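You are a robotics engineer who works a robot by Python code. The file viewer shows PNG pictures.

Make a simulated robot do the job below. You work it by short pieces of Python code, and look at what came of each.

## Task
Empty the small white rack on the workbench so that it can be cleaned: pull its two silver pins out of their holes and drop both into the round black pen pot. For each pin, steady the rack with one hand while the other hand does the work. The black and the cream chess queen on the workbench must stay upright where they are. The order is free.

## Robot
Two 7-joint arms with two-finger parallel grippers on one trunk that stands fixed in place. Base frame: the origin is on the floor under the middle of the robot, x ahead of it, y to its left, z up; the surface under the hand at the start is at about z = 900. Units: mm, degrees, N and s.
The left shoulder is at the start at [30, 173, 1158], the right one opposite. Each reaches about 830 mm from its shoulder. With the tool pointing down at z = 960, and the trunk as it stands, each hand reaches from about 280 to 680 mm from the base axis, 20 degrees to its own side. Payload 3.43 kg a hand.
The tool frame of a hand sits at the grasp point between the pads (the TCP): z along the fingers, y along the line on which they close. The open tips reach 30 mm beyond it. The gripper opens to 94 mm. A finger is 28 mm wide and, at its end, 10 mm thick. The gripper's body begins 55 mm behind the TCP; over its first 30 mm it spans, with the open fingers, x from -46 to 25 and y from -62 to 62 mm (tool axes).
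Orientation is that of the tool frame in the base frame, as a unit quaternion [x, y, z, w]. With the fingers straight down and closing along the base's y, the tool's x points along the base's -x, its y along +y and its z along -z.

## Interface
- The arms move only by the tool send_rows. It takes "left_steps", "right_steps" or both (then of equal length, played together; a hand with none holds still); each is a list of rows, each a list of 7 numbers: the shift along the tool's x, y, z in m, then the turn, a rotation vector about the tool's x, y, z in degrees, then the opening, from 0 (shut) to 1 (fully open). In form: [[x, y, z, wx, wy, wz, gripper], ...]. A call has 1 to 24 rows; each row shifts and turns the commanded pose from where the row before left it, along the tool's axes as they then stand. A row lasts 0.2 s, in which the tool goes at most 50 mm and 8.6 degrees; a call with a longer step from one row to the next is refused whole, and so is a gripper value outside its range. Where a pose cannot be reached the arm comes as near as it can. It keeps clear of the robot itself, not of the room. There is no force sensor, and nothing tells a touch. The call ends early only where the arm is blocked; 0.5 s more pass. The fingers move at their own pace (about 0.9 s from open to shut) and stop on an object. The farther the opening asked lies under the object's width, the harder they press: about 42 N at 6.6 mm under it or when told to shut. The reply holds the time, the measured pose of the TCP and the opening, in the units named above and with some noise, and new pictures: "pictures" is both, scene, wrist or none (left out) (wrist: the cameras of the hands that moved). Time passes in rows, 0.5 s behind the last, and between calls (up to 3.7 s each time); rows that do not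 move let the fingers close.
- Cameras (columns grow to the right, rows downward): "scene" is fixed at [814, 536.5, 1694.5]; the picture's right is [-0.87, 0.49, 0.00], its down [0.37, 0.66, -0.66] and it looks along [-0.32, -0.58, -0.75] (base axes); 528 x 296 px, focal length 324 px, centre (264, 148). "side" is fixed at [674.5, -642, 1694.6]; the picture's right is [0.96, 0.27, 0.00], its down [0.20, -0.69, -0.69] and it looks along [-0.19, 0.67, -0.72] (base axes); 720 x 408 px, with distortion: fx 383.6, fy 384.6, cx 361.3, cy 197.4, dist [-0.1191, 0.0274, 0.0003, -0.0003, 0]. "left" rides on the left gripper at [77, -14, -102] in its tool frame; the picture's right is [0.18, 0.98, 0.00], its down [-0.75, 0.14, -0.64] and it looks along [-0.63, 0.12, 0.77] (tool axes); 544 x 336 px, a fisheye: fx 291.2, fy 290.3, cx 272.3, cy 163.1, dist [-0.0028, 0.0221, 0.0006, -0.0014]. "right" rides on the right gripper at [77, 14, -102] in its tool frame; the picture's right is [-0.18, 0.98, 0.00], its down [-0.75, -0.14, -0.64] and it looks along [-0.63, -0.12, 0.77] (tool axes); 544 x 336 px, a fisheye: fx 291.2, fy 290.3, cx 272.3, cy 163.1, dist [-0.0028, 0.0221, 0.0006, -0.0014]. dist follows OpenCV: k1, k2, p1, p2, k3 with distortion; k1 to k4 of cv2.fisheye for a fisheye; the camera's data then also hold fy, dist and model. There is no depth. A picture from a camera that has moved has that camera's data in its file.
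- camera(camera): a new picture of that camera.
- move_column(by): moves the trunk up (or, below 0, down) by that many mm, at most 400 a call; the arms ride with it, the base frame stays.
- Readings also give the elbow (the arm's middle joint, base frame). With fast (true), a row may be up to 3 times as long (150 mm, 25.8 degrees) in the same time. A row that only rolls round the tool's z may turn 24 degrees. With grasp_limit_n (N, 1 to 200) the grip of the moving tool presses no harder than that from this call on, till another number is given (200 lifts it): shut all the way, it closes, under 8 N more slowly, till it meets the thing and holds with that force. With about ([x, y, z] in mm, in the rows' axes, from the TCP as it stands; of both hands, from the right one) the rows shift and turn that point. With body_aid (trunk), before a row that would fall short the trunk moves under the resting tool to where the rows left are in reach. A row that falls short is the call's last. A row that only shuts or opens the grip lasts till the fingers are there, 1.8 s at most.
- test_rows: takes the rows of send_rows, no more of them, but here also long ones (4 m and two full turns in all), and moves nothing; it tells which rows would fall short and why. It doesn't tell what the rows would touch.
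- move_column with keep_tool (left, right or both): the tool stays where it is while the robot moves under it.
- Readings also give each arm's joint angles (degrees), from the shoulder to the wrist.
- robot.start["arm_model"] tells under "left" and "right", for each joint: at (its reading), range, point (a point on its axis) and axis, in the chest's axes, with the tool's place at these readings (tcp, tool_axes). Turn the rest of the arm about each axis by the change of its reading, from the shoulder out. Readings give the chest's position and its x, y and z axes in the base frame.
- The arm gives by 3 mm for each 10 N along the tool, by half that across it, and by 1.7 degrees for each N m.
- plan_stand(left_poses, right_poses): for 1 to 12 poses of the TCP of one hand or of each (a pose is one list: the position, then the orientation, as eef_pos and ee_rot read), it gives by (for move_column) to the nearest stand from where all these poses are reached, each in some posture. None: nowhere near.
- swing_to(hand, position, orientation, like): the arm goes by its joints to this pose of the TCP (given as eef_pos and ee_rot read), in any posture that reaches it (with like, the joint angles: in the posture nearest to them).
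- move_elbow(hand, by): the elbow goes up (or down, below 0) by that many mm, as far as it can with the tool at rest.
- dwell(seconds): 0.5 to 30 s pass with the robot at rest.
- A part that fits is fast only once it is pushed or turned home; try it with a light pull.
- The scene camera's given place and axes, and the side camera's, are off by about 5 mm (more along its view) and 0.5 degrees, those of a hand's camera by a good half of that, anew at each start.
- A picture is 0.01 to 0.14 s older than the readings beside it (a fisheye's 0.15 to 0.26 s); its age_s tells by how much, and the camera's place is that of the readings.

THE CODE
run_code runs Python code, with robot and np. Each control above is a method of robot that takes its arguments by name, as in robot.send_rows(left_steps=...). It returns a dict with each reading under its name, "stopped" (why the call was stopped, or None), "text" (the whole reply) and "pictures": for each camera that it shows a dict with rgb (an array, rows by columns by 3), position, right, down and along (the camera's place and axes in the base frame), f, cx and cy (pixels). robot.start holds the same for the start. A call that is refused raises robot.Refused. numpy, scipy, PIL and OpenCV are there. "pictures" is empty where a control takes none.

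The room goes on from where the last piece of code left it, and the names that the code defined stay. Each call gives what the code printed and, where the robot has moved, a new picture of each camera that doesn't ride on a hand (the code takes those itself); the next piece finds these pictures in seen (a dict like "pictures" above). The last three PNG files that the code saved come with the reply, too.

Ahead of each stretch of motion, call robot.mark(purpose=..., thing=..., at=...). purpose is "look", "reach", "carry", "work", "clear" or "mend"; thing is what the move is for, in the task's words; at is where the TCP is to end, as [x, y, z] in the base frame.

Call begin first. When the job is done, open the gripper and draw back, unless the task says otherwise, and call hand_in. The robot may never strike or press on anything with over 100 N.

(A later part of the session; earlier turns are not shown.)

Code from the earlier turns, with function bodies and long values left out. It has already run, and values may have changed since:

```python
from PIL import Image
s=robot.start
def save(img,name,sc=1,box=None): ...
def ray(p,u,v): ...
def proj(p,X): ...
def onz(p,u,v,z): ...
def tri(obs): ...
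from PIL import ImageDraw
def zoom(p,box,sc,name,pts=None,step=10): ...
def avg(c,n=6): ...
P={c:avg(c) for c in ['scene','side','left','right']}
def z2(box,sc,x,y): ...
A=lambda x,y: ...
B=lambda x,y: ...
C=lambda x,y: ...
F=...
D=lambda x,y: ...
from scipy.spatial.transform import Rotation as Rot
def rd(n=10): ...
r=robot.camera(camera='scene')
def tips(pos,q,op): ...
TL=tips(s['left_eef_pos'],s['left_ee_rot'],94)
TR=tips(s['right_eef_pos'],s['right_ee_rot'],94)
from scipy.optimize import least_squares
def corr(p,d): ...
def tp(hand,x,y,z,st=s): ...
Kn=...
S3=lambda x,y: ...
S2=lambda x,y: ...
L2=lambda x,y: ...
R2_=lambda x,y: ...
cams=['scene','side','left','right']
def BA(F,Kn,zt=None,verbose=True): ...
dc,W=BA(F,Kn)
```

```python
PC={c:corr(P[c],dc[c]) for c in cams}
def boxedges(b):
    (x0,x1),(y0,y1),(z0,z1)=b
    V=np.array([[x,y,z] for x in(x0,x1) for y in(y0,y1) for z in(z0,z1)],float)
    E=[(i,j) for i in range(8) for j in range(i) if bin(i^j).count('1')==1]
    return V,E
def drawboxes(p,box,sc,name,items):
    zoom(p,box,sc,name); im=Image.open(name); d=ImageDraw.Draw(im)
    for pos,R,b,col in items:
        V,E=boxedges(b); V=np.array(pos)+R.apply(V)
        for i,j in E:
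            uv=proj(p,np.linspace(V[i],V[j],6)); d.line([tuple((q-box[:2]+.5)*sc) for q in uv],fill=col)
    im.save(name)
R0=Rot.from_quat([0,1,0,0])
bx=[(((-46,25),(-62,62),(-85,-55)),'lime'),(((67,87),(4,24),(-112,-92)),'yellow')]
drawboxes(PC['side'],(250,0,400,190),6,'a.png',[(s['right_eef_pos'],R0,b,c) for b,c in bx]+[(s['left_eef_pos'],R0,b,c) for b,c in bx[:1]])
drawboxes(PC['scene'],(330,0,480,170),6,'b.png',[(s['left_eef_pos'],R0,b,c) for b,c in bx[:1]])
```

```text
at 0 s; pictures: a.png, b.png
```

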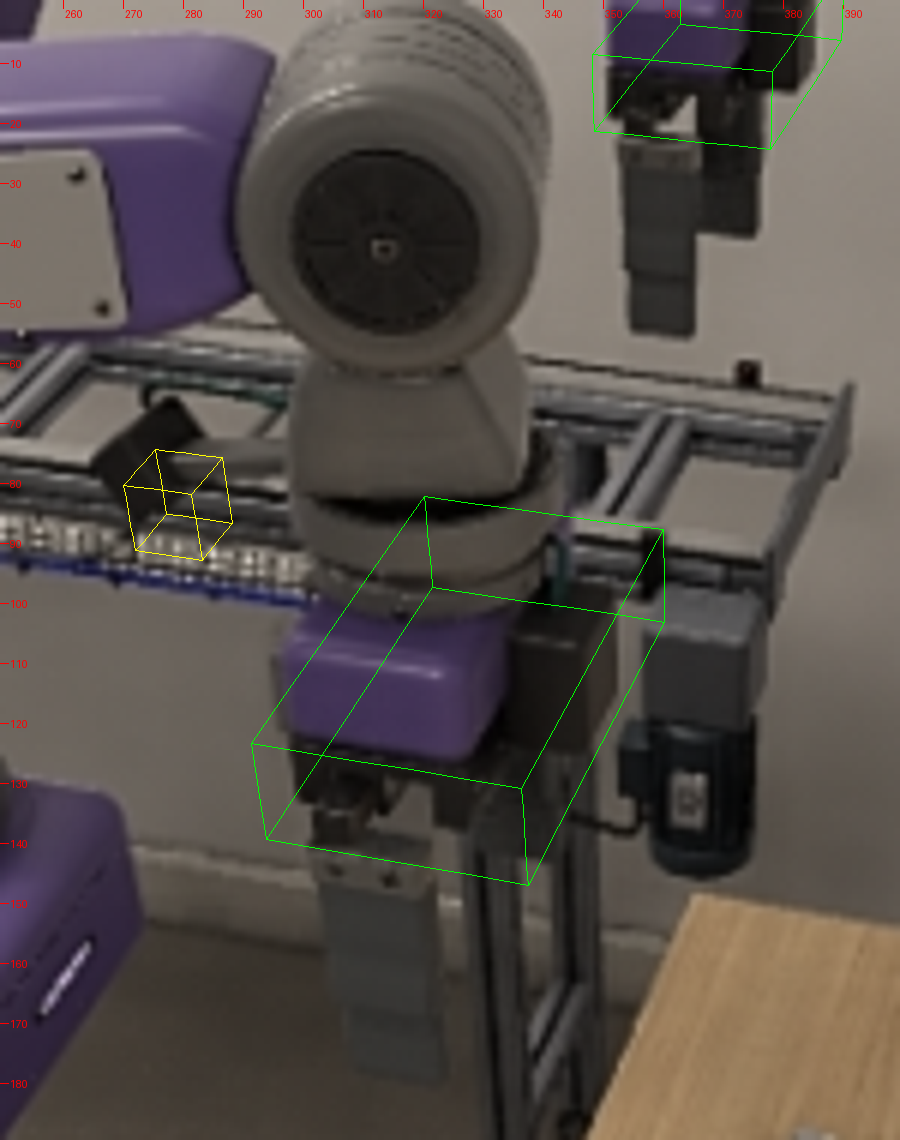

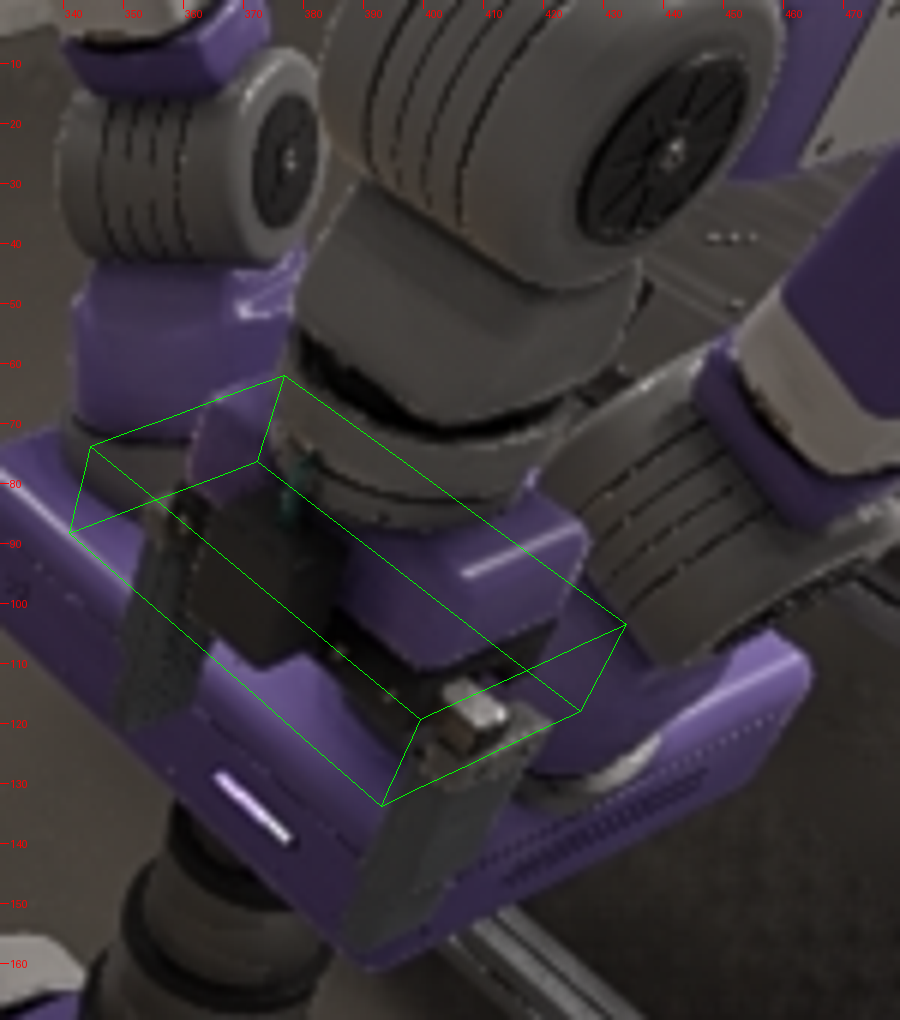

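```python
from scipy.spatial.transform import Slerp
ez=np.array([0,0,1.])
def ori(head,tilt):
    n=np.array([np.cos(np.radians(head)),np.sin(np.radians(head)),0]);t=np.radians(tilt)
    z=-(np.sin(t)*n+np.cos(t)*ez);x=np.cos(t)*n-np.sin(t)*ez
    return Rot.from_matrix(np.stack([x,np.cross(z,x),z],1))
def rows_from(p0,R0,poses):
    out=[]
    for p,R,g in poses:
        out.append([*(R0.inv().apply(p-p0)/1000),*np.degrees((R0.inv()*R).as_rotvec()),g]);p0,R0=p,R
    return [[float(v) for v in r] for r in out]
def mx(rows): 
    a=np.array(rows);return round(np.linalg.norm(a[:,:3],axis=1).max()*1000,1),round(np.linalg.norm(a[:,3:6],axis=1).max(),2)
def ease(n,k=0.25):
    t=(np.arange(n)+.5)/n; v=np.minimum(1,np.minimum(t,1-t)/k+0.15); return np.cumsum(v)/v.sum()
def bez(pts,u):
    pts=[np.array(p,float) for p in pts]
    while len(pts)>1: pts=[(1-u)*a+u*b for a,b in zip(pts,pts[1:])]
    return pts[0]
def campose(c,n=20):
    off={'left':[77,-14,-102],'right':[77,14,-102]}[c]
    ps=[robot.camera(camera=c)['pictures'][c] for i in range(n)]
    return np.array([p['position'] for p in ps])
for c in['left','right']:
    a_=campose(c,8);print(a_.mean(0),a_.std(0))
ang=38.1
ax=np.array([np.cos(np.radians(ang)),np.sin(np.radians(ang)),0]);nR=np.array([ax[1],-ax[0],0]);nL=-nR
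ctr=np.array([494.4,49.,925.5]);pinA=ctr-45*ax;pinB=ctr+45*ax
RR=ori(ang-90,40);RL=ori(ang+90,40)
pR=ctr+7*nR-RR.apply([14,0,30])
gA=pinA+21.5*ez-RL.apply([0,0,19]);gB=pinB+21.5*ez-RL.apply([0,0,19])
print(pR,gA,gB)
cmd={'left':(np.array([421.3,277.3,1286.4]),R0),'right':(np.array([469.3,-158.2,1273.5]),R0)}
preR=pR-RR.apply([0,0,45])+15*ez; preL=gB-RL.apply([0,0,60])+5*ez
n=21;U=ease(n,0.15)
pr=[(bez([cmd['right'][0],preR+np.array([15,-20,110]),preR],u),ori(180+u*(ang-90+360-180),40*u),1-u) for u in U]
pl=[(bez([cmd['left'][0],preL+70*ez+40*nL,preL],u),ori(180+u*(ang+90-180),40*u),1-u*0.66) for u in U]
rr=rows_from(*cmd['right'],pr);rl=rows_from(*cmd['left'],pl);print(mx(rr),mx(rl))
t=robot.test_rows(left_steps=rl,right_steps=rr);print(t['text'])
t=robot.test_rows(left_steps=rl+rows_from(preL,RL,[(gB,RL,.34),(gB+40*ez,RL,.34),(gA,RL,.34)]),right_steps=rr+rows_from(preR,RR,[(pR,RR,0)]*3));print(t['text']);print(t.keys())
```

```text
[ 342.9  263.2 1388.9] [0. 0. 0.]
[ 392.4 -142.2 1375.5] [0. 0. 0.]
[504.00046494  36.7560732  957.48035983] [451.45208672  30.84419517 961.55484442] [522.2762387   86.37742393 961.55484442]
(np.float64(22.4), np.float64(7.15)) (np.float64(24.1), np.float64(3.49))
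every row is in reach
every row is in reach
dict_keys(['stopped', 'text', 'every row is in reach', 'pictures'])
at 0 s; pictures: scene, side
```

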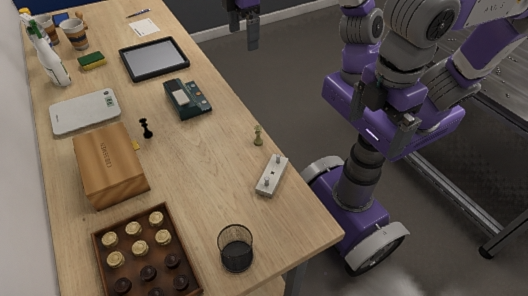

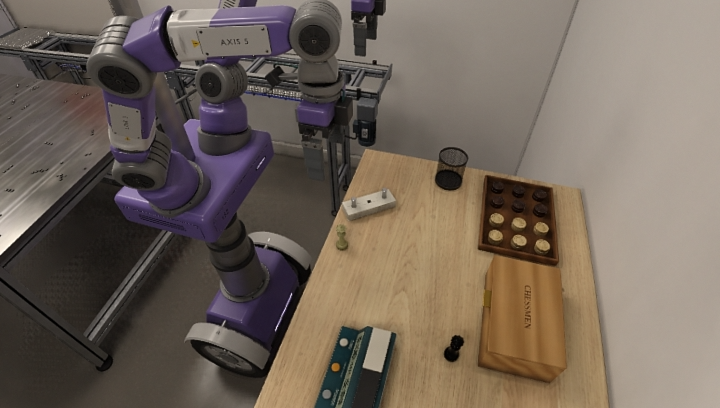

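```python
from scipy.spatial import cKDTree
def gboxes(hand,g):
    h=g*47; cy=-14 if hand=='left' else 14; w=max(48,h+15)
    B=[((-25,25),(-w,w),(-105,-55)),((-46,-20),(-22,22),(-115,-55)),((-38,38),(-38,38),(-160,-100)),((-48,48),(-50,50),(-255,-160)),((25,100),(cy-22,cy+22),(-130,-85))]
    for sg in(-1,1):
        B.append(((-14,14),tuple(sorted((sg*h,sg*(h+10)))),(8,30)));B.append(((-15,15),tuple(sorted((sg*h,sg*(h+16)))),(-55,8)))
    return B
def surf(b,st=5):
    gs=[np.linspace(lo,hi,max(2,int((hi-lo)/st)+1)) for lo,hi in b]
    G=np.stack(np.meshgrid(*gs,indexing='ij'),-1);m=np.zeros(G.shape[:3],bool)
    m[[0,-1]]=1;m[:,[0,-1]]=1;m[:,:,[0,-1]]=1;return G[m]
def gpts(hand,p,R,g): return p+R.apply(np.vstack([surf(b) for b in gboxes(hand,g)]))
def cyl(c,r,z0,z1): return np.array([[c[0]+r*np.cos(t),c[1]+r*np.sin(t),z] for t in np.linspace(0,6.28,40) for z in np.linspace(z0,z1,16)])
pot=np.array([695.2,217.2,994.])
OB={'queen':cyl((463,-95.5),15,900,980),'pot':cyl(pot,41,900,995),'pinA':cyl(pinA,7,925,955),'pinB':cyl(pinB,7,925,955)}
def dmin(a,b): return round(float(cKDTree(a).query(b)[0].min()),1)
def check(pl,pr,obs=OB):
    out={}
    for i,(l,r) in enumerate(zip(pl,pr)):
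        a=gpts('left',*l);b=gpts('right',*r)
        v={'LR':dmin(a,b),'Lz':round(a[:,2].min(),1),'Rz':round(b[:,2].min(),1)}
        for k,o in obs.items(): v['L'+k]=dmin(a,o);v['R'+k]=dmin(b,o)
        for k in v:
            if k not in out or v[k]<out[k][0]: out[k]=(float(v[k]),i)
    return out
print(check(pl,pr))
for g_ in(gA,gB):
    print(check([(g_,RL,.34),(g_-RL.apply([0,0,20]),RL,.34)],[(pR,RR,0)]*2))
    print(check([(g_+h*ez,RL,.13) for h in(0,20,35,45)],[(pR,RR,0)]*4,{}))
RP=ori(160,40)
drop=pot+ez*(5+21.5-4)-RP.apply([0,0,19]);print(drop)
t=robot.test_rows(left_steps=rl+rows_from(preL,RL,[(gB+40*ez,RL,.34),(drop+40*ez,RP,.34),(drop,RP,.34)]),right_steps=rr+rows_from(preR,RR,[(pR,RR,0)]*3));print(t['text'])
# the pot's size from its rim
for c,uv in [('left',[z2((180,110),10,137,560),z2((180,110),10,565,600),z2((180,110),10,370,738)]),('side',[z2((425,135),12,176,245),z2((425,135),12,512,280)])]:
    print([round(np.linalg.norm(onz(PC[c],*q,994)-pot),1) for q in uv])
```

```text
{'LR': (36.8, 20), 'Lz': (980.5, 20), 'Rz': (975.0, 20), 'Lqueen': (161.9, 20), 'Rqueen': (73.6, 20), 'Lpot': (145.8, 16), 'Rpot': (196.7, 20), 'LpinA': (73.1, 20), 'RpinA': (46.2, 20), 'LpinB': (44.6, 20), 'RpinB': (46.2, 20)}
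{'LR': (3.0, 0), 'Lz': (929.6, 0), 'Rz': (925.5, 0), 'Lqueen': (72.8, 0), 'Rqueen': (54.4, 0), 'Lpot': (220.0, 0), 'Rpot': (177.8, 0), 'LpinA': (9.0, 0), 'RpinA': (22.3, 0), 'LpinB': (51.2, 0), 'RpinB': (22.3, 0)}
{'LR': (7.1, 0), 'Lz': (929.6, 0), 'Rz': (925.5, 0)}
{'LR': (3.0, 0), 'Lz': (929.6, 0), 'Rz': (925.5, 0), 'Lqueen': (138.4, 0), 'Rqueen': (54.4, 0), 'Lpot': (131.3, 0), 'Rpot': (177.8, 0), 'LpinA': (51.3, 0), 'RpinA': (22.3, 0), 'LpinB': (9.0, 0), 'RpinB': (22.3, 0)}
{'LR': (7.1, 0), 'Lz': (929.6, 0), 'Rz': (925.5, 0)}
[ 683.7235673   221.3770799  1031.05484442]
every row is in reach
[np.float64(40.2), np.float64(39.2), np.float64(41.1)]
[np.float64(39.4), np.float64(39.4)]
at 0 s; pictures: scene, side
```

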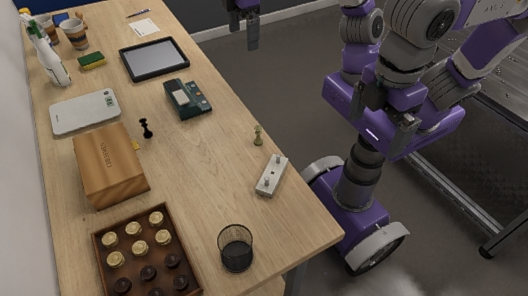

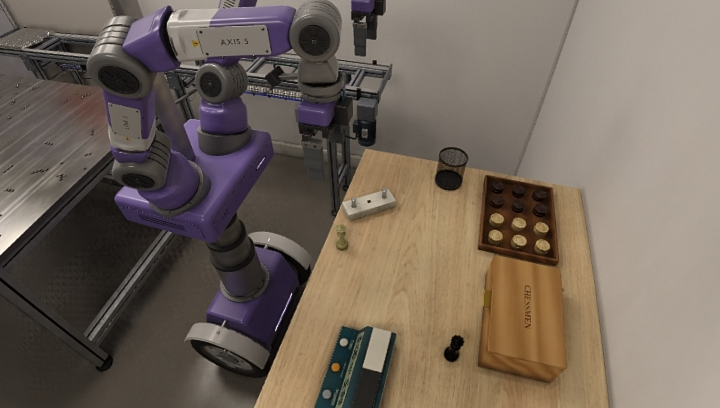

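```python
pR=ctr+10*nR-RR.apply([14,0,30])
preR=pR-RR.apply([0,0,35])+15*ez; preL=gB-RL.apply([0,0,60])+5*ez
n=20;U=ease(n,0.15);GO=0.30
pr=[(bez([cmd['right'][0],preR+np.array([25,-30,110]),preR],u),ori(180+u*(ang-90+360-180),40*u),1-u) for u in U]
pl=[(bez([cmd['left'][0],preL+70*ez+45*nL,preL],u),ori(180+u*(ang+90-180),40*u),1-u*(1-GO)) for u in U]
print(check(pl,pr))
log=[]
def go(pl=None,pr=None,**kw):
    a={}
    if pl: a['left_steps']=rows_from(*cmd['left'],[(p,R,float(np.clip(g,0,1))) for p,R,g in pl])
    if pr: a['right_steps']=rows_from(*cmd['right'],[(p,R,float(np.clip(g,0,1))) for p,R,g in pr])
    r=robot.send_rows(**a,**kw);log.append(r)
    if pl: cmd['left']=pl[-1][:2]
    if pr: cmd['right']=pr[-1][:2]
    print(r['text'])
    for h in('left','right'):
        print(h,'meas-cmd',(np.array(r[h+'_eef_pos'])-cmd[h][0]).round(1),np.degrees((cmd[h][1].inv()*Rot.from_quat(r[h+'_ee_rot'])).as_rotvec()).round(2))
    return r
robot.mark(purpose='reach',thing='small white rack (right hand) and its far silver pin (left hand)',at=[float(v) for v in preR])
r=go(pl,pr)
Q={c:avg(c,4) for c in cams}
for c in Q: Q[c]['cam']=c
save(Q['left']['rgb'],'l.png',2);save(Q['right']['rgb'],'r.png',2)
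```

```text
{'LR': (36.1, 19), 'Lz': (980.5, 19), 'Rz': (967.3, 19), 'Lqueen': (163.3, 19), 'Rqueen': (68.2, 19), 'Lpot': (147.5, 15), 'Rpot': (193.2, 19), 'LpinA': (74.6, 19), 'RpinA': (40.4, 19), 'LpinB': (44.1, 19), 'RpinB': (40.4, 19)}
time: 4.5
left_eef_pos: [499.4, 116.8, 1013.6]
left_ee_rot: [0.412, 0.845, -0.151, 0.306]
left_opening: 29.0
left_joint angles: [32.4, 35.7, 33.2, 115.5, -15.9, 11.8, -49.4]
left_elbow: [219.9, 350.7, 1353.9]
right_eef_pos: [521.4, 15.4, 999.1]
right_ee_rot: [0.845, -0.411, -0.307, -0.15]
right_opening: 0.0
right_joint angles: [6.9, 69.6, 33.7, 57.7, -14.6, 79.2, -106.0]
right_elbow: [339.9, -218.9, 1230.7]
left joints allow a turn about the tool's z of: [170.0, -300.0]
right joints allow a turn about the tool's z of: [310.0, -80.0]
trunk travel left (down, up): [-275.0, 135.0]
chest position: [-0.7, 1.3, 1158.1]
chest axes: [[1.0, 0.0, -0.0001], [0.0, 1.0, -0.0001], [0.0001, 0.0001, 1.0]]
left meas-cmd [0.9 0.1 1.1] [0.23 0.1  0.  ]
right meas-cmd [ 1.7 -1.3 -0.2] [ 0.05  0.03 -0.04]
at 4 s; pictures: scene, side, l.png, r.png
```

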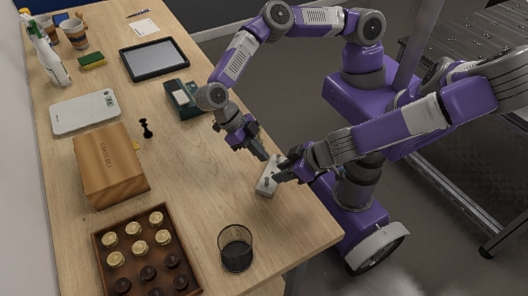

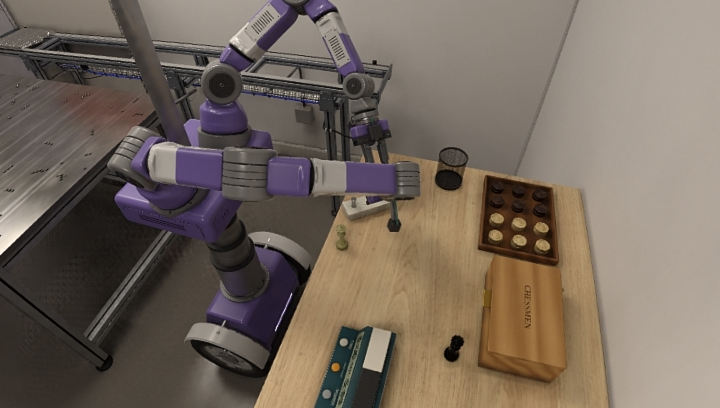

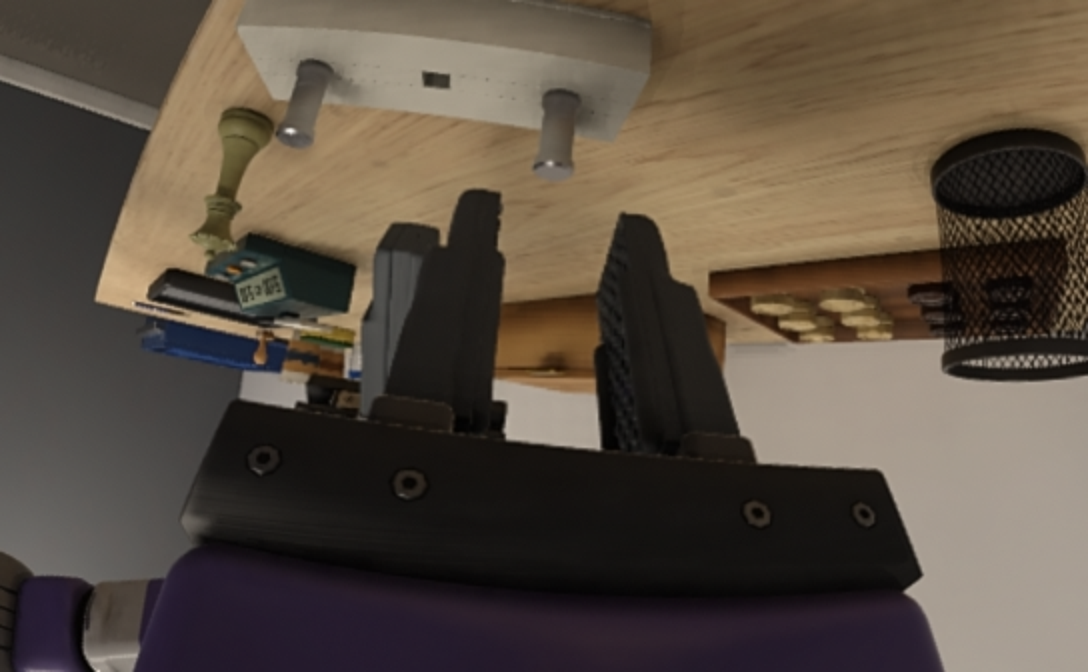

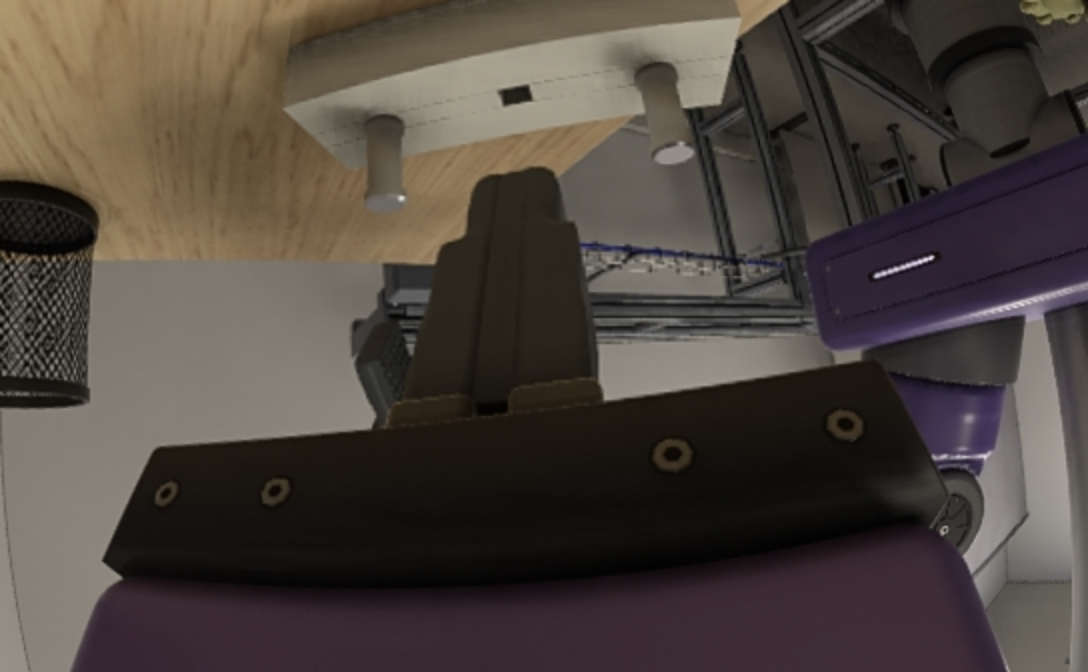

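```python
keys=['hole','c_nearR','c_nearL','c_farL','c_farR','pinA_top','pinB_top','pinA_base','pinB_base']
QC={c:corr(Q[c],dc[c]) for c in cams}
zoom(Q['left'],(110,0,340,125),6,'a.png',proj(QC['left'],[W[k] for k in keys]+[tp('left',14,y,30,r) for y in(-14.5,14.5)]+[tp('right',14,0,30,r)]))
zoom(Q['right'],(135,0,380,125),6,'b.png',proj(QC['right'],[W[k] for k in keys]+[tp('right',14,0,30,r)]))
for c,off in(('left',[77,-14,-102]),('right',[77,14,-102])):
    print(c,Q[c]['position']-(cmd[c][0]+cmd[c][1].apply(off)),Q[c]['position']-tp(c,*off,r))
```

```text
left [-0.11009836 -0.40141338  2.04060174] [-1.36397042 -0.71581914  0.69587425]
right [0.03204309 0.95992377 1.46619741] [-1.59880364  2.25731048  1.59920626]
at 4 s; pictures: a.png, b.png
```

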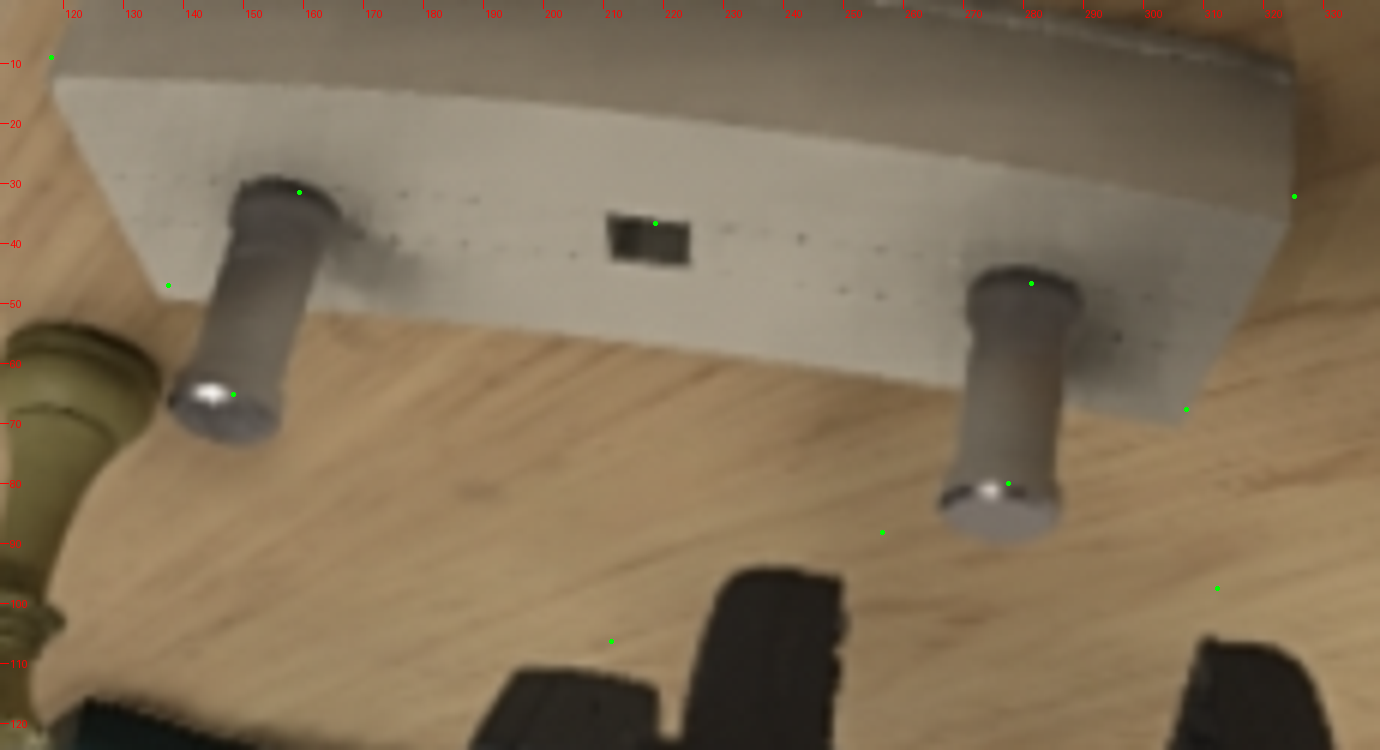

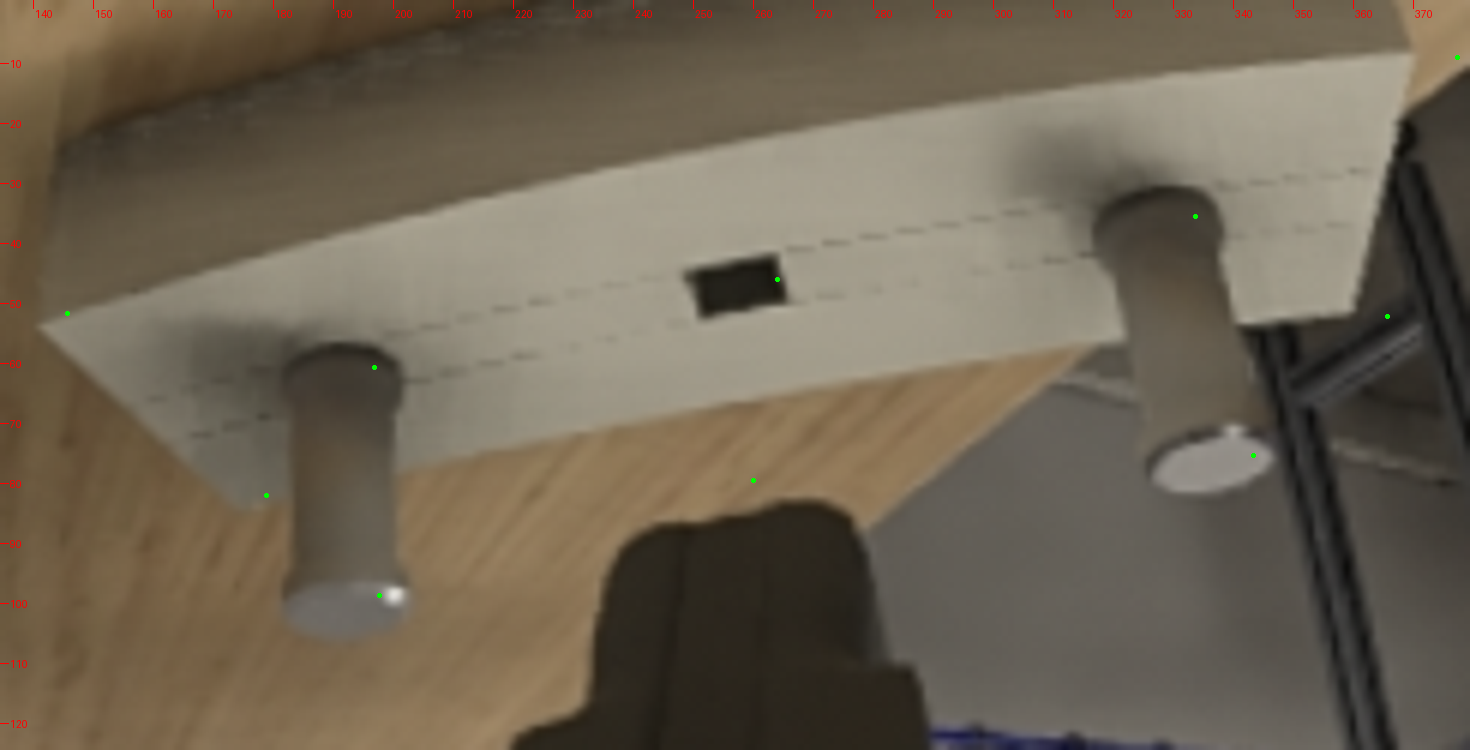

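```python
offs={'left':[77,-14,-102],'right':[77,14,-102]}
def fixpic(p,c,pos,R):
    # blend the noisy camera reading with the given tool pose
    q=dict(p); q['position']=(p['position']+2*(pos+R.apply(offs[c])))/3; return q
for c in('left','right'):
    pos=(cmd[c][0]+np.array(r[c+'_eef_pos']))/2
    Q[c]=fixpic(Q[c],c,pos,cmd[c][1])
E=lambda x,y:(Q['left'],)+z2((110,0),6,x,y); G=lambda x,y:(Q['right'],)+z2((135,0),6,x,y)
F2={k:list(v) for k,v in F.items()}
F2['hole']+=[E(649,240),G(736,286)]
F2['c_nearL']+=[E(51,81),G(1355,311)]
F2['c_nearR']+=[E(161,298),G(1413,52)]
F2['c_farL']+=[E(1290,222),G(250,514)]
F2['c_farR']+=[E(1181,427),G(39,326)]
F2['pinA_top']+=[E(223,417),G(1211,463)]
F2['pinB_top']+=[E(999,516),G(346,611)]
def tippt(p,c,y,xt=12.,zt=29.5):
    # a point fixed in the tool, placed through this picture's own nominal camera pose
    Rc=np.stack([p['right'],p['down'],p['along']],1)
    Rt0=np.stack([P[c]['right'],P[c]['down'],P[c]['along']],1)
    M=R0.inv().as_matrix()@Rt0
    return p['position']+Rc@M.T@(np.array([xt,y,zt])-offs[c])
K2=Kn+[(tippt(Q['left'],'left',-14.3),)+E(845,577)+(2,),(tippt(Q['left'],'left',14.3),)+E(1203,636)+(2,),
       (tippt(P['left'],'left',-47),)+L2(375,177)+(2,),(tippt(P['left'],'left',47),)+L2(735,237)+(2,),
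       (tippt(Q['right'],'right',0),)+G(727,517)+(2,),(tippt(P['right'],'right',47),)+D(329,357)+(2,),
       (tp('right',12,0,29.5,r),)+E(590,674)+(3,)]
K2=K2[:-1]
dc,W=BA(F2,K2)
for Xk,p,u,v,*w in K2: print(p['cam'],(proj(corr(p,dc[p['cam']]),Xk)[0]-(u,v)).round(1))
```

```text
cost 26.27656441072879 242
scene [ 6.87 -1.36  5.75 -0.05  0.66 -0.06]
side [-0.25  0.67  2.18 -0.38 -0.13  0.07]
left [-0.95 -2.27 -0.68 -0.23 -0.48  0.11]
right [ 5.59  3.41  7.44 -0.12  0.01  0.05]
hole [495.4  49.7 926.3] [0.6 0.7 0.7] [0.2, 0.1, 0.2, 0.1, 0.3, 0.4]
c_nearR [456.3 -12.7 926.3] [0.7 0.8 0.7] [0.2, 0.2, 0.2, 0.4, 0.4]
c_nearL [425.9  25.9 926.3] [0.8 0.8 0.7] [0.3, 0.6, 1.0, 0.8, 0.4]
c_farL [534.  112.4 926.6] [0.7 0.8 0.7] [0.8, 0.0, 0.3, 0.7, 0.2, 0.7]
c_farR [565.2  73.4 926.5] [0.7 0.8 0.7] [0.3, 0.1, 0.4, 0.2, 0.4, 0.1]
pinA_top [460.2  22.3 955.7] [0.7 0.8 0.6] [0.1, 0.2, 0.3, 0.2, 0.2]
pinB_top [530.7  77.5 955.7] [0.7 0.8 0.6] [0.3, 0.0, 0.8, 0.2, 0.3, 0.2]
pinA_base [460.4  21.7 926.5] [1.  1.2 1.6] [0.0, 0.4, 0.4]
pinB_base [530.8  77.2 927.2] [0.9 1.  1.4] [0.2, 0.1, 0.3, 0.3]
queen_top [464.5 -94.4 975.3] [1.  1.2 1.4] [0.1, 0.1, 0.1]
queen_base [463.9 -95.4 903.1] [1.1 1.3 1.6] [0.1, 0.2, 0.3]
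pot_top [695.3 217.8 994.5] [1.2 1.2 1.4] [0.1, 0.1, 0.1, 0.0]
pot_bot [695.6 217.4 904.3] [1.2 1.3 1.6] [0.1, 0.4, 0.2, 0.2]
knot [544.  -83.3 902.1] [1.  1.1 1.5] [0.1, 0.2, 0.1, 0.1]
tcorner [415.1 296.3 896. ] [1.5 1.2 2.3] [0.7, 0.6, 1.3]
orange [ 548.7 -398.3  925.7] [1.3 1.7 2.1] [0.2, 0.1, 0.2]
white [ 548.8 -345.3  925.6] [1.3 1.5 2. ] [0.2, 0.3, 0.3]
bq_base [ 768.9 -303.5  907. ] [1.5 1.7 1.9] [0.1, 0.1, 0.2, 0.4]
scene [ 1.  -0.1]
scene [ 0.3 -0.5]
scene [0.5 0.7]
scene [-1.6 -0.4]
side [ 0.4 -0.6]
side [ 0.1 -0.3]
side [ 0.3 -0.4]
side [-0.7  0.8]
left [1.4 0.5]
left [-2.6 -0.1]
left [ 0.9 -0.5]
left [-1.3 -1.2]
right [0.6 0.2]
right [-2.1  0.5]
at 4 s; pictures: none, as the robot has not moved
```

```python
ctr=np.array([495.4,49.8,926.4]);pinA=np.array([460.2,22.3,926.4]);pinB=np.array([530.7,77.5,926.4])
OB['pinA']=cyl(pinA,6.5,926,956);OB['pinB']=cyl(pinB,6.5,926,956)
touch=ctr+11*nR-RR.apply([13,0,29.5])
pR=touch-4.5*ez-1.0*nR
gA=pinA+22*ez-RL.apply([0,0,18.5]);gB=pinB+22*ez-RL.apply([0,0,18.5])
c0=cmd['right'][0]
pr=[(bez([c0,touch+18*ez+3*nR,touch+3*ez],u),RR,0) for u in (0.15,0.42,0.7,0.9,1)]+[(touch+(pR-touch)*u,RR,0) for u in (0,0.4,0.75,1)]
c0=cmd['left'][0]
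pl=[(bez([c0,gB-RL.apply([0,0,35]),gB],u),RL,GO) for u in ease(9,0.35)]
print(check(pl,pr))
robot.mark(purpose='reach',thing='small white rack (right hand steadies it) and its far silver pin (left hand)',at=[float(v) for v in gB])
r=go(pl,pr)
def look(names=('left','right')):
    global Q,QC
    Q={c:avg(c,3) for c in cams}
    for c in Q: Q[c]['cam']=c
    QC={c:corr(Q[c],dc[c]) for c in cams}
look()
zoom(Q['left'],(0,0,544,240),3,'l.png',proj(QC['left'],[W[k] for k in keys]),step=20)
zoom(Q['right'],(0,0,544,240),3,'r.png',proj(QC['right'],[W[k] for k in keys]),step=20)
```

```text
{'LR': (4.8, 8), 'Lz': (930.6, 8), 'Rz': (920.9, 8), 'Lqueen': (140.9, 8), 'Rqueen': (54.1, 8), 'Lpot': (130.3, 8), 'Rpot': (176.7, 8), 'LpinA': (53.2, 8), 'RpinA': (22.3, 8), 'LpinB': (7.6, 6), 'RpinB': (22.5, 7)}
time: 6.7
left_eef_pos: [522.9, 85.3, 964.0]
left_ee_rot: [0.412, 0.845, -0.151, 0.305]
left_opening: 29.0
left_joint angles: [23.8, 45.1, 25.4, 109.7, -17.8, 6.5, -47.6]
left_elbow: [267.0, 327.4, 1319.1]
right_eef_pos: [509.1, 34.9, 957.1]
right_ee_rot: [0.845, -0.412, -0.306, -0.151]
right_opening: 0.0
right_joint angles: [7.0, 72.9, 32.6, 60.9, -15.6, 72.9, -106.2]
right_elbow: [347.0, -212.1, 1213.1]
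left joints allow a turn about the tool's z of: [170.0, -300.0]
right joints allow a turn about the tool's z of: [310.0, -80.0]
trunk travel left (down, up): [-275.0, 135.0]
chest position: [-1.2, 1.0, 1158.2]
chest axes: [[1.0, 0.0, 0.0004], [0.0, 1.0, 0.0002], [-0.0004, -0.0002, 1.0]]
left meas-cmd [-0.5 -1.6  1.4] [ 0.28  0.2  -0.02]
right meas-cmd [2.  0.1 4.2] [0.23 0.1  0.  ]
at 7 s; pictures: scene, side, l.png, r.png
```

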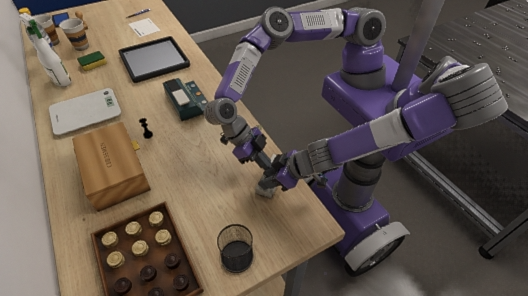

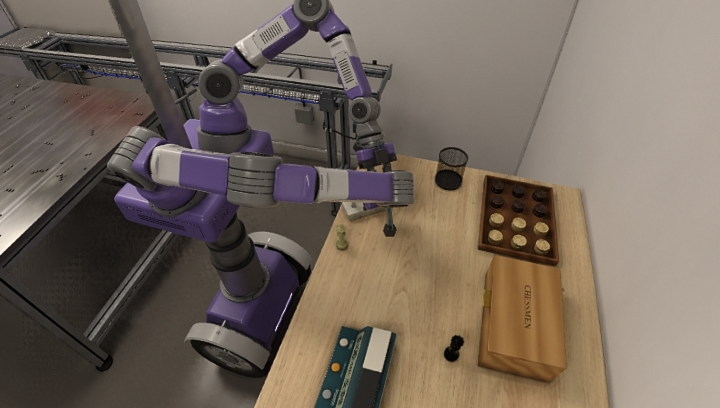

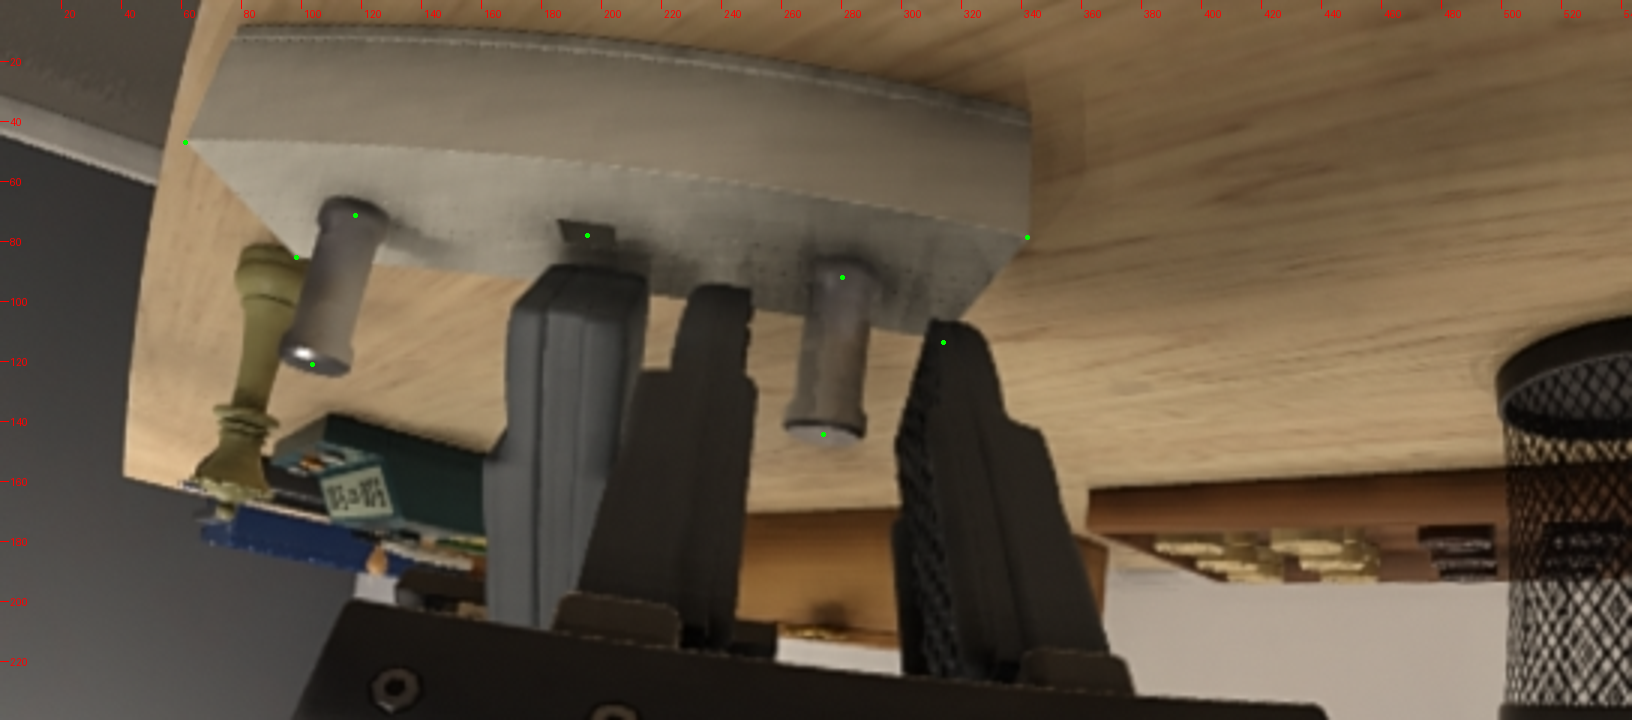

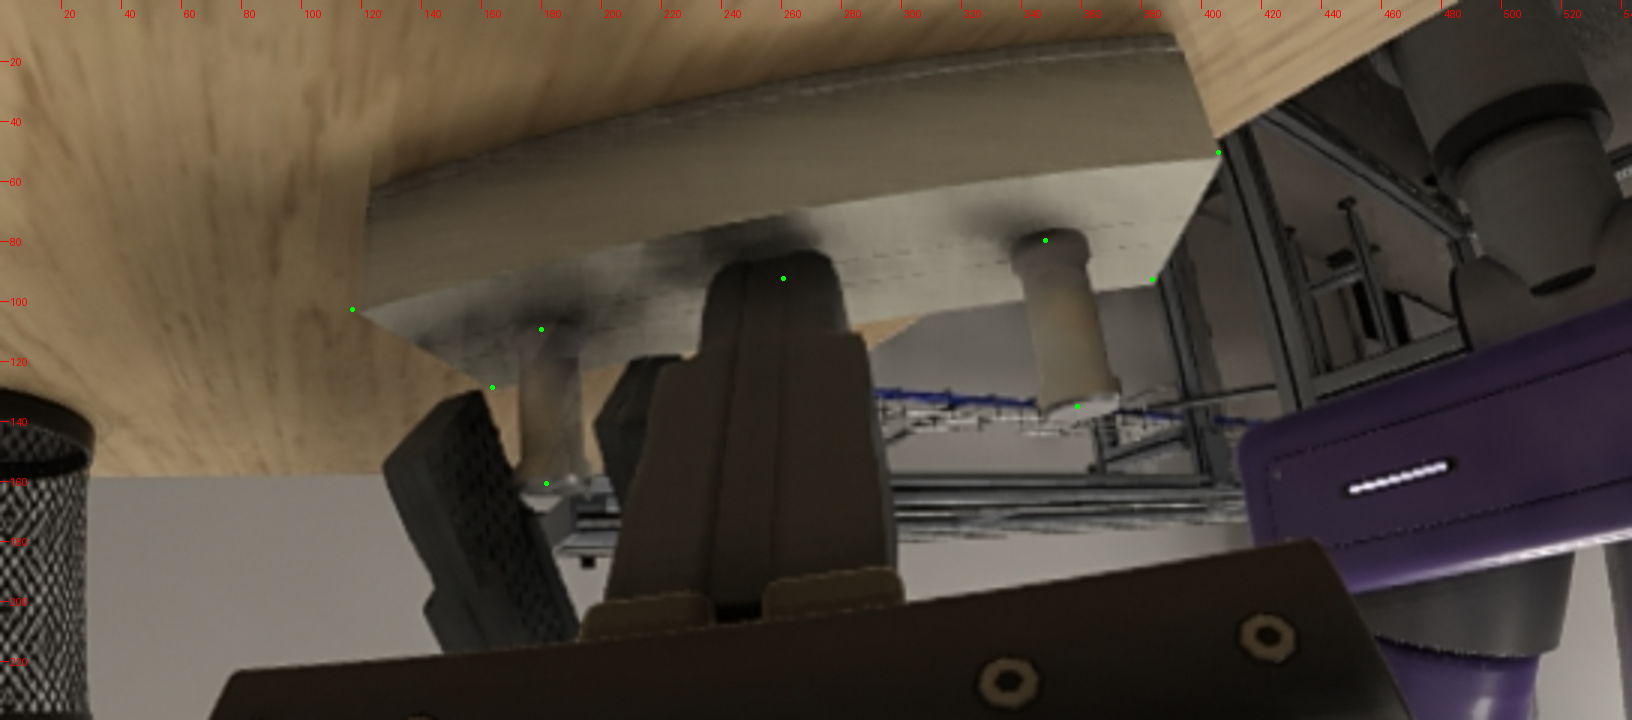

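```python
for c in('left','right'):
    print(c,(Q[c]['position']-(cmd[c][0]+cmd[c][1].apply(offs[c]))).round(1))
def intool(c,X):
    p=Q[c];Rc=np.stack([p['right'],p['down'],p['along']],1);Rt0=np.stack([P[c]['right'],P[c]['down'],P[c]['along']],1)
    M=R0.inv().as_matrix()@Rt0
    return M@Rc.T@(X-p['position'])+offs[c]
def onplane(p,u,v,X0,nrm):
    o,d=ray(p,u,v);return o+d*((X0-o)@nrm)/(d@nrm)
X=onplane(QC['left'],*z2((0,0),3,824,432),pinB,nL);print(X,intool('left',X))
X=onplane(QC['left'],*z2((0,0),3,843,280),pinB,nL);print(X,intool('left',X))
zoom(Q['left'],(150,60,350,170),7,'l.png');zoom(Q['right'],(200,55,320,125),10,'r.png')
```

```text
left [0.  0.3 1.1]
right [-0.2 -0.3  4.2]
[530.68148215  77.48548015 955.25746719] [-3.91809589  0.03465356 14.14388745]
[530.71060786  77.50831763 927.84381476] [13.69168433  0.09079632 35.15185578]
at 7 s; pictures: l.png, r.png
```

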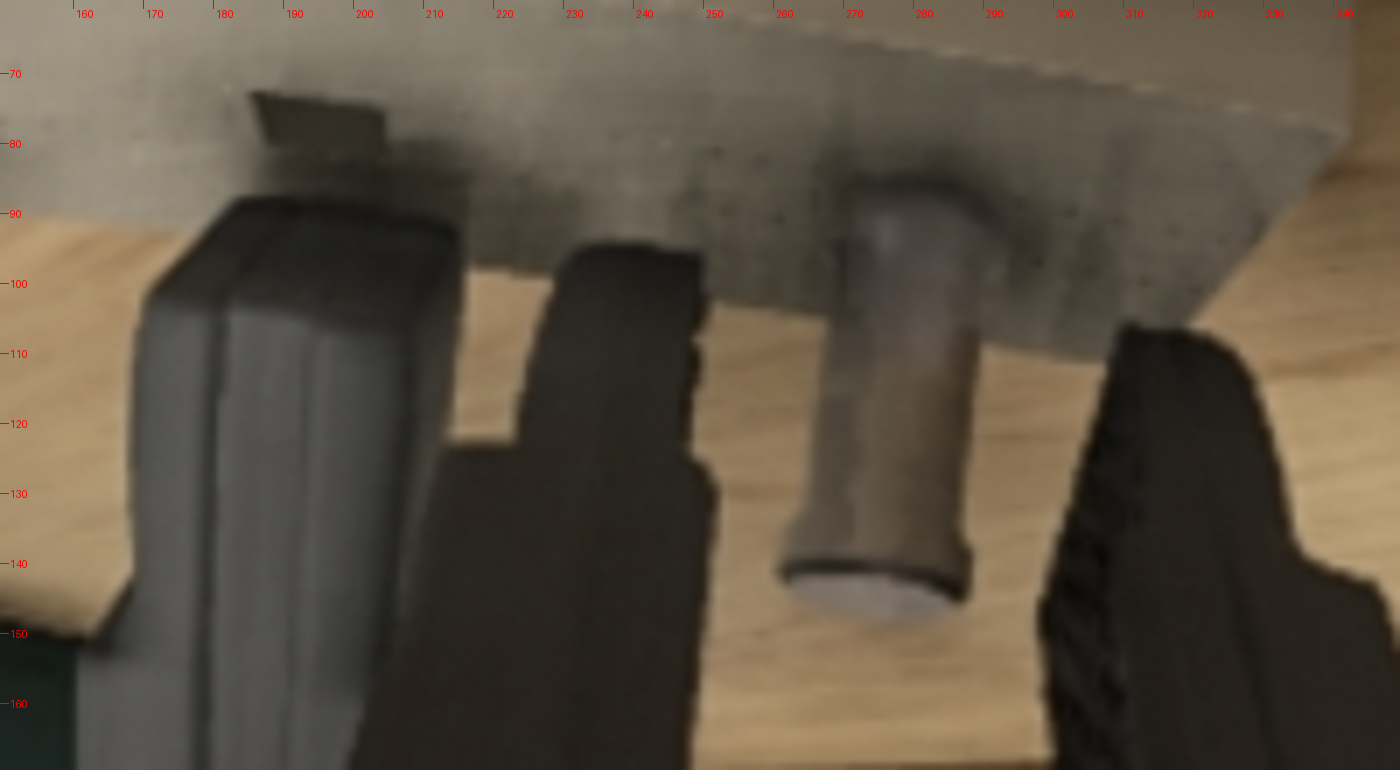

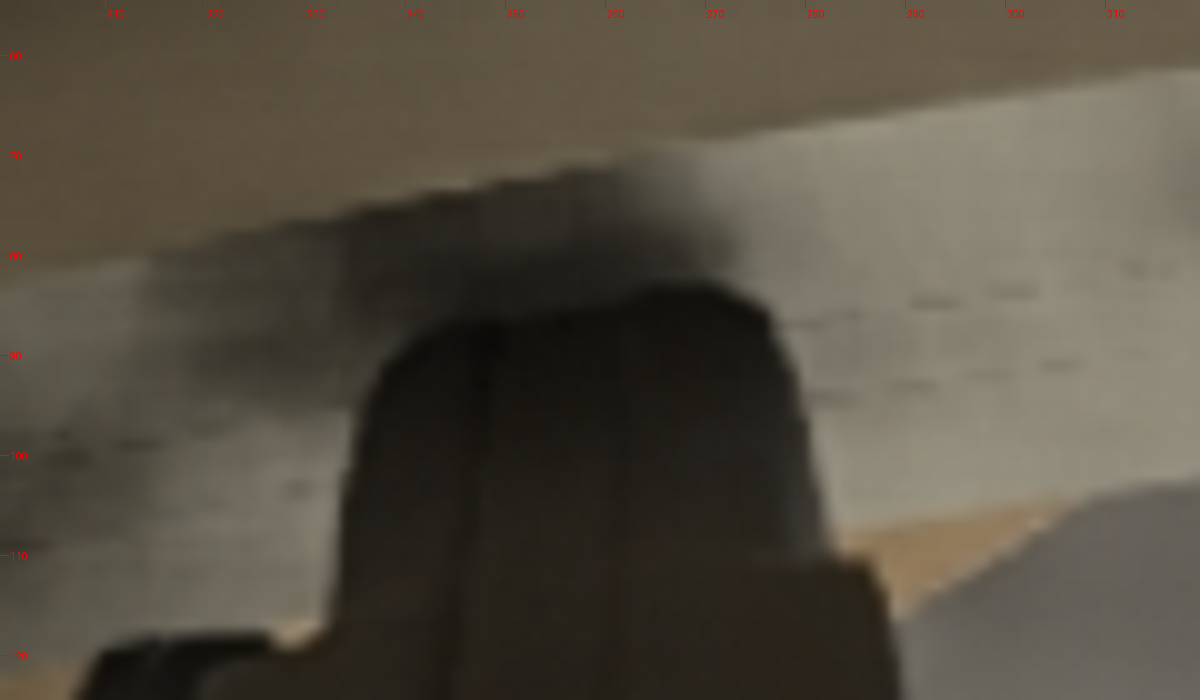

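```python
pR2=pR-1.5*ez-0.4*nR
robot.mark(purpose='work',thing='far silver pin: grip and pull it out while the right hand steadies the rack',at=[float(v) for v in gB+36*ez])
pl=[(gB,RL,0)]*4+[(gB+h*ez,RL,0) for h in(2,5,8.5,12)]
pr=[(pR+(pR2-pR)*.5,RR,0)]+[(pR2,RR,0)]*7
r=go(pl,pr)
look()
zoom(Q['left'],(0,0,544,240),3,'l.png',proj(QC['left'],[W[k] for k in keys]),step=20)
zoom(Q['right'],(0,0,544,240),3,'r.png',proj(QC['right'],[W[k] for k in keys]),step=20)
```

```text
time: 8.9
left_eef_pos: [523.6, 86.9, 973.9]
left_ee_rot: [0.412, 0.846, -0.15, 0.304]
left_opening: 12.3
left_joint angles: [23.5, 43.6, 25.8, 109.8, -17.3, 7.8, -47.1]
left_elbow: [261.0, 322.5, 1327.5]
right_eef_pos: [509.1, 35.0, 957.0]
right_ee_rot: [0.845, -0.411, -0.307, -0.152]
right_opening: 0.0
right_joint angles: [7.0, 73.0, 32.6, 60.8, -15.5, 73.0, -106.3]
right_elbow: [347.9, -217.1, 1212.3]
left joints allow a turn about the tool's z of: [170.0, -300.0]
right joints allow a turn about the tool's z of: [310.0, -80.0]
trunk travel left (down, up): [-275.0, 135.0]
chest position: [-1.2, -0.3, 1159.2]
chest axes: [[1.0, 0.0, 0.0006], [0.0, 1.0, 0.0], [-0.0006, 0.0, 1.0]]
left meas-cmd [ 0.2  0.  -0.7] [ 0.21  0.38 -0.04]
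right meas-cmd [ 2.2 -0.2  5.6] [ 0.24 -0.06 -0.11]
at 9 s; pictures: scene, side, l.png, r.png
```

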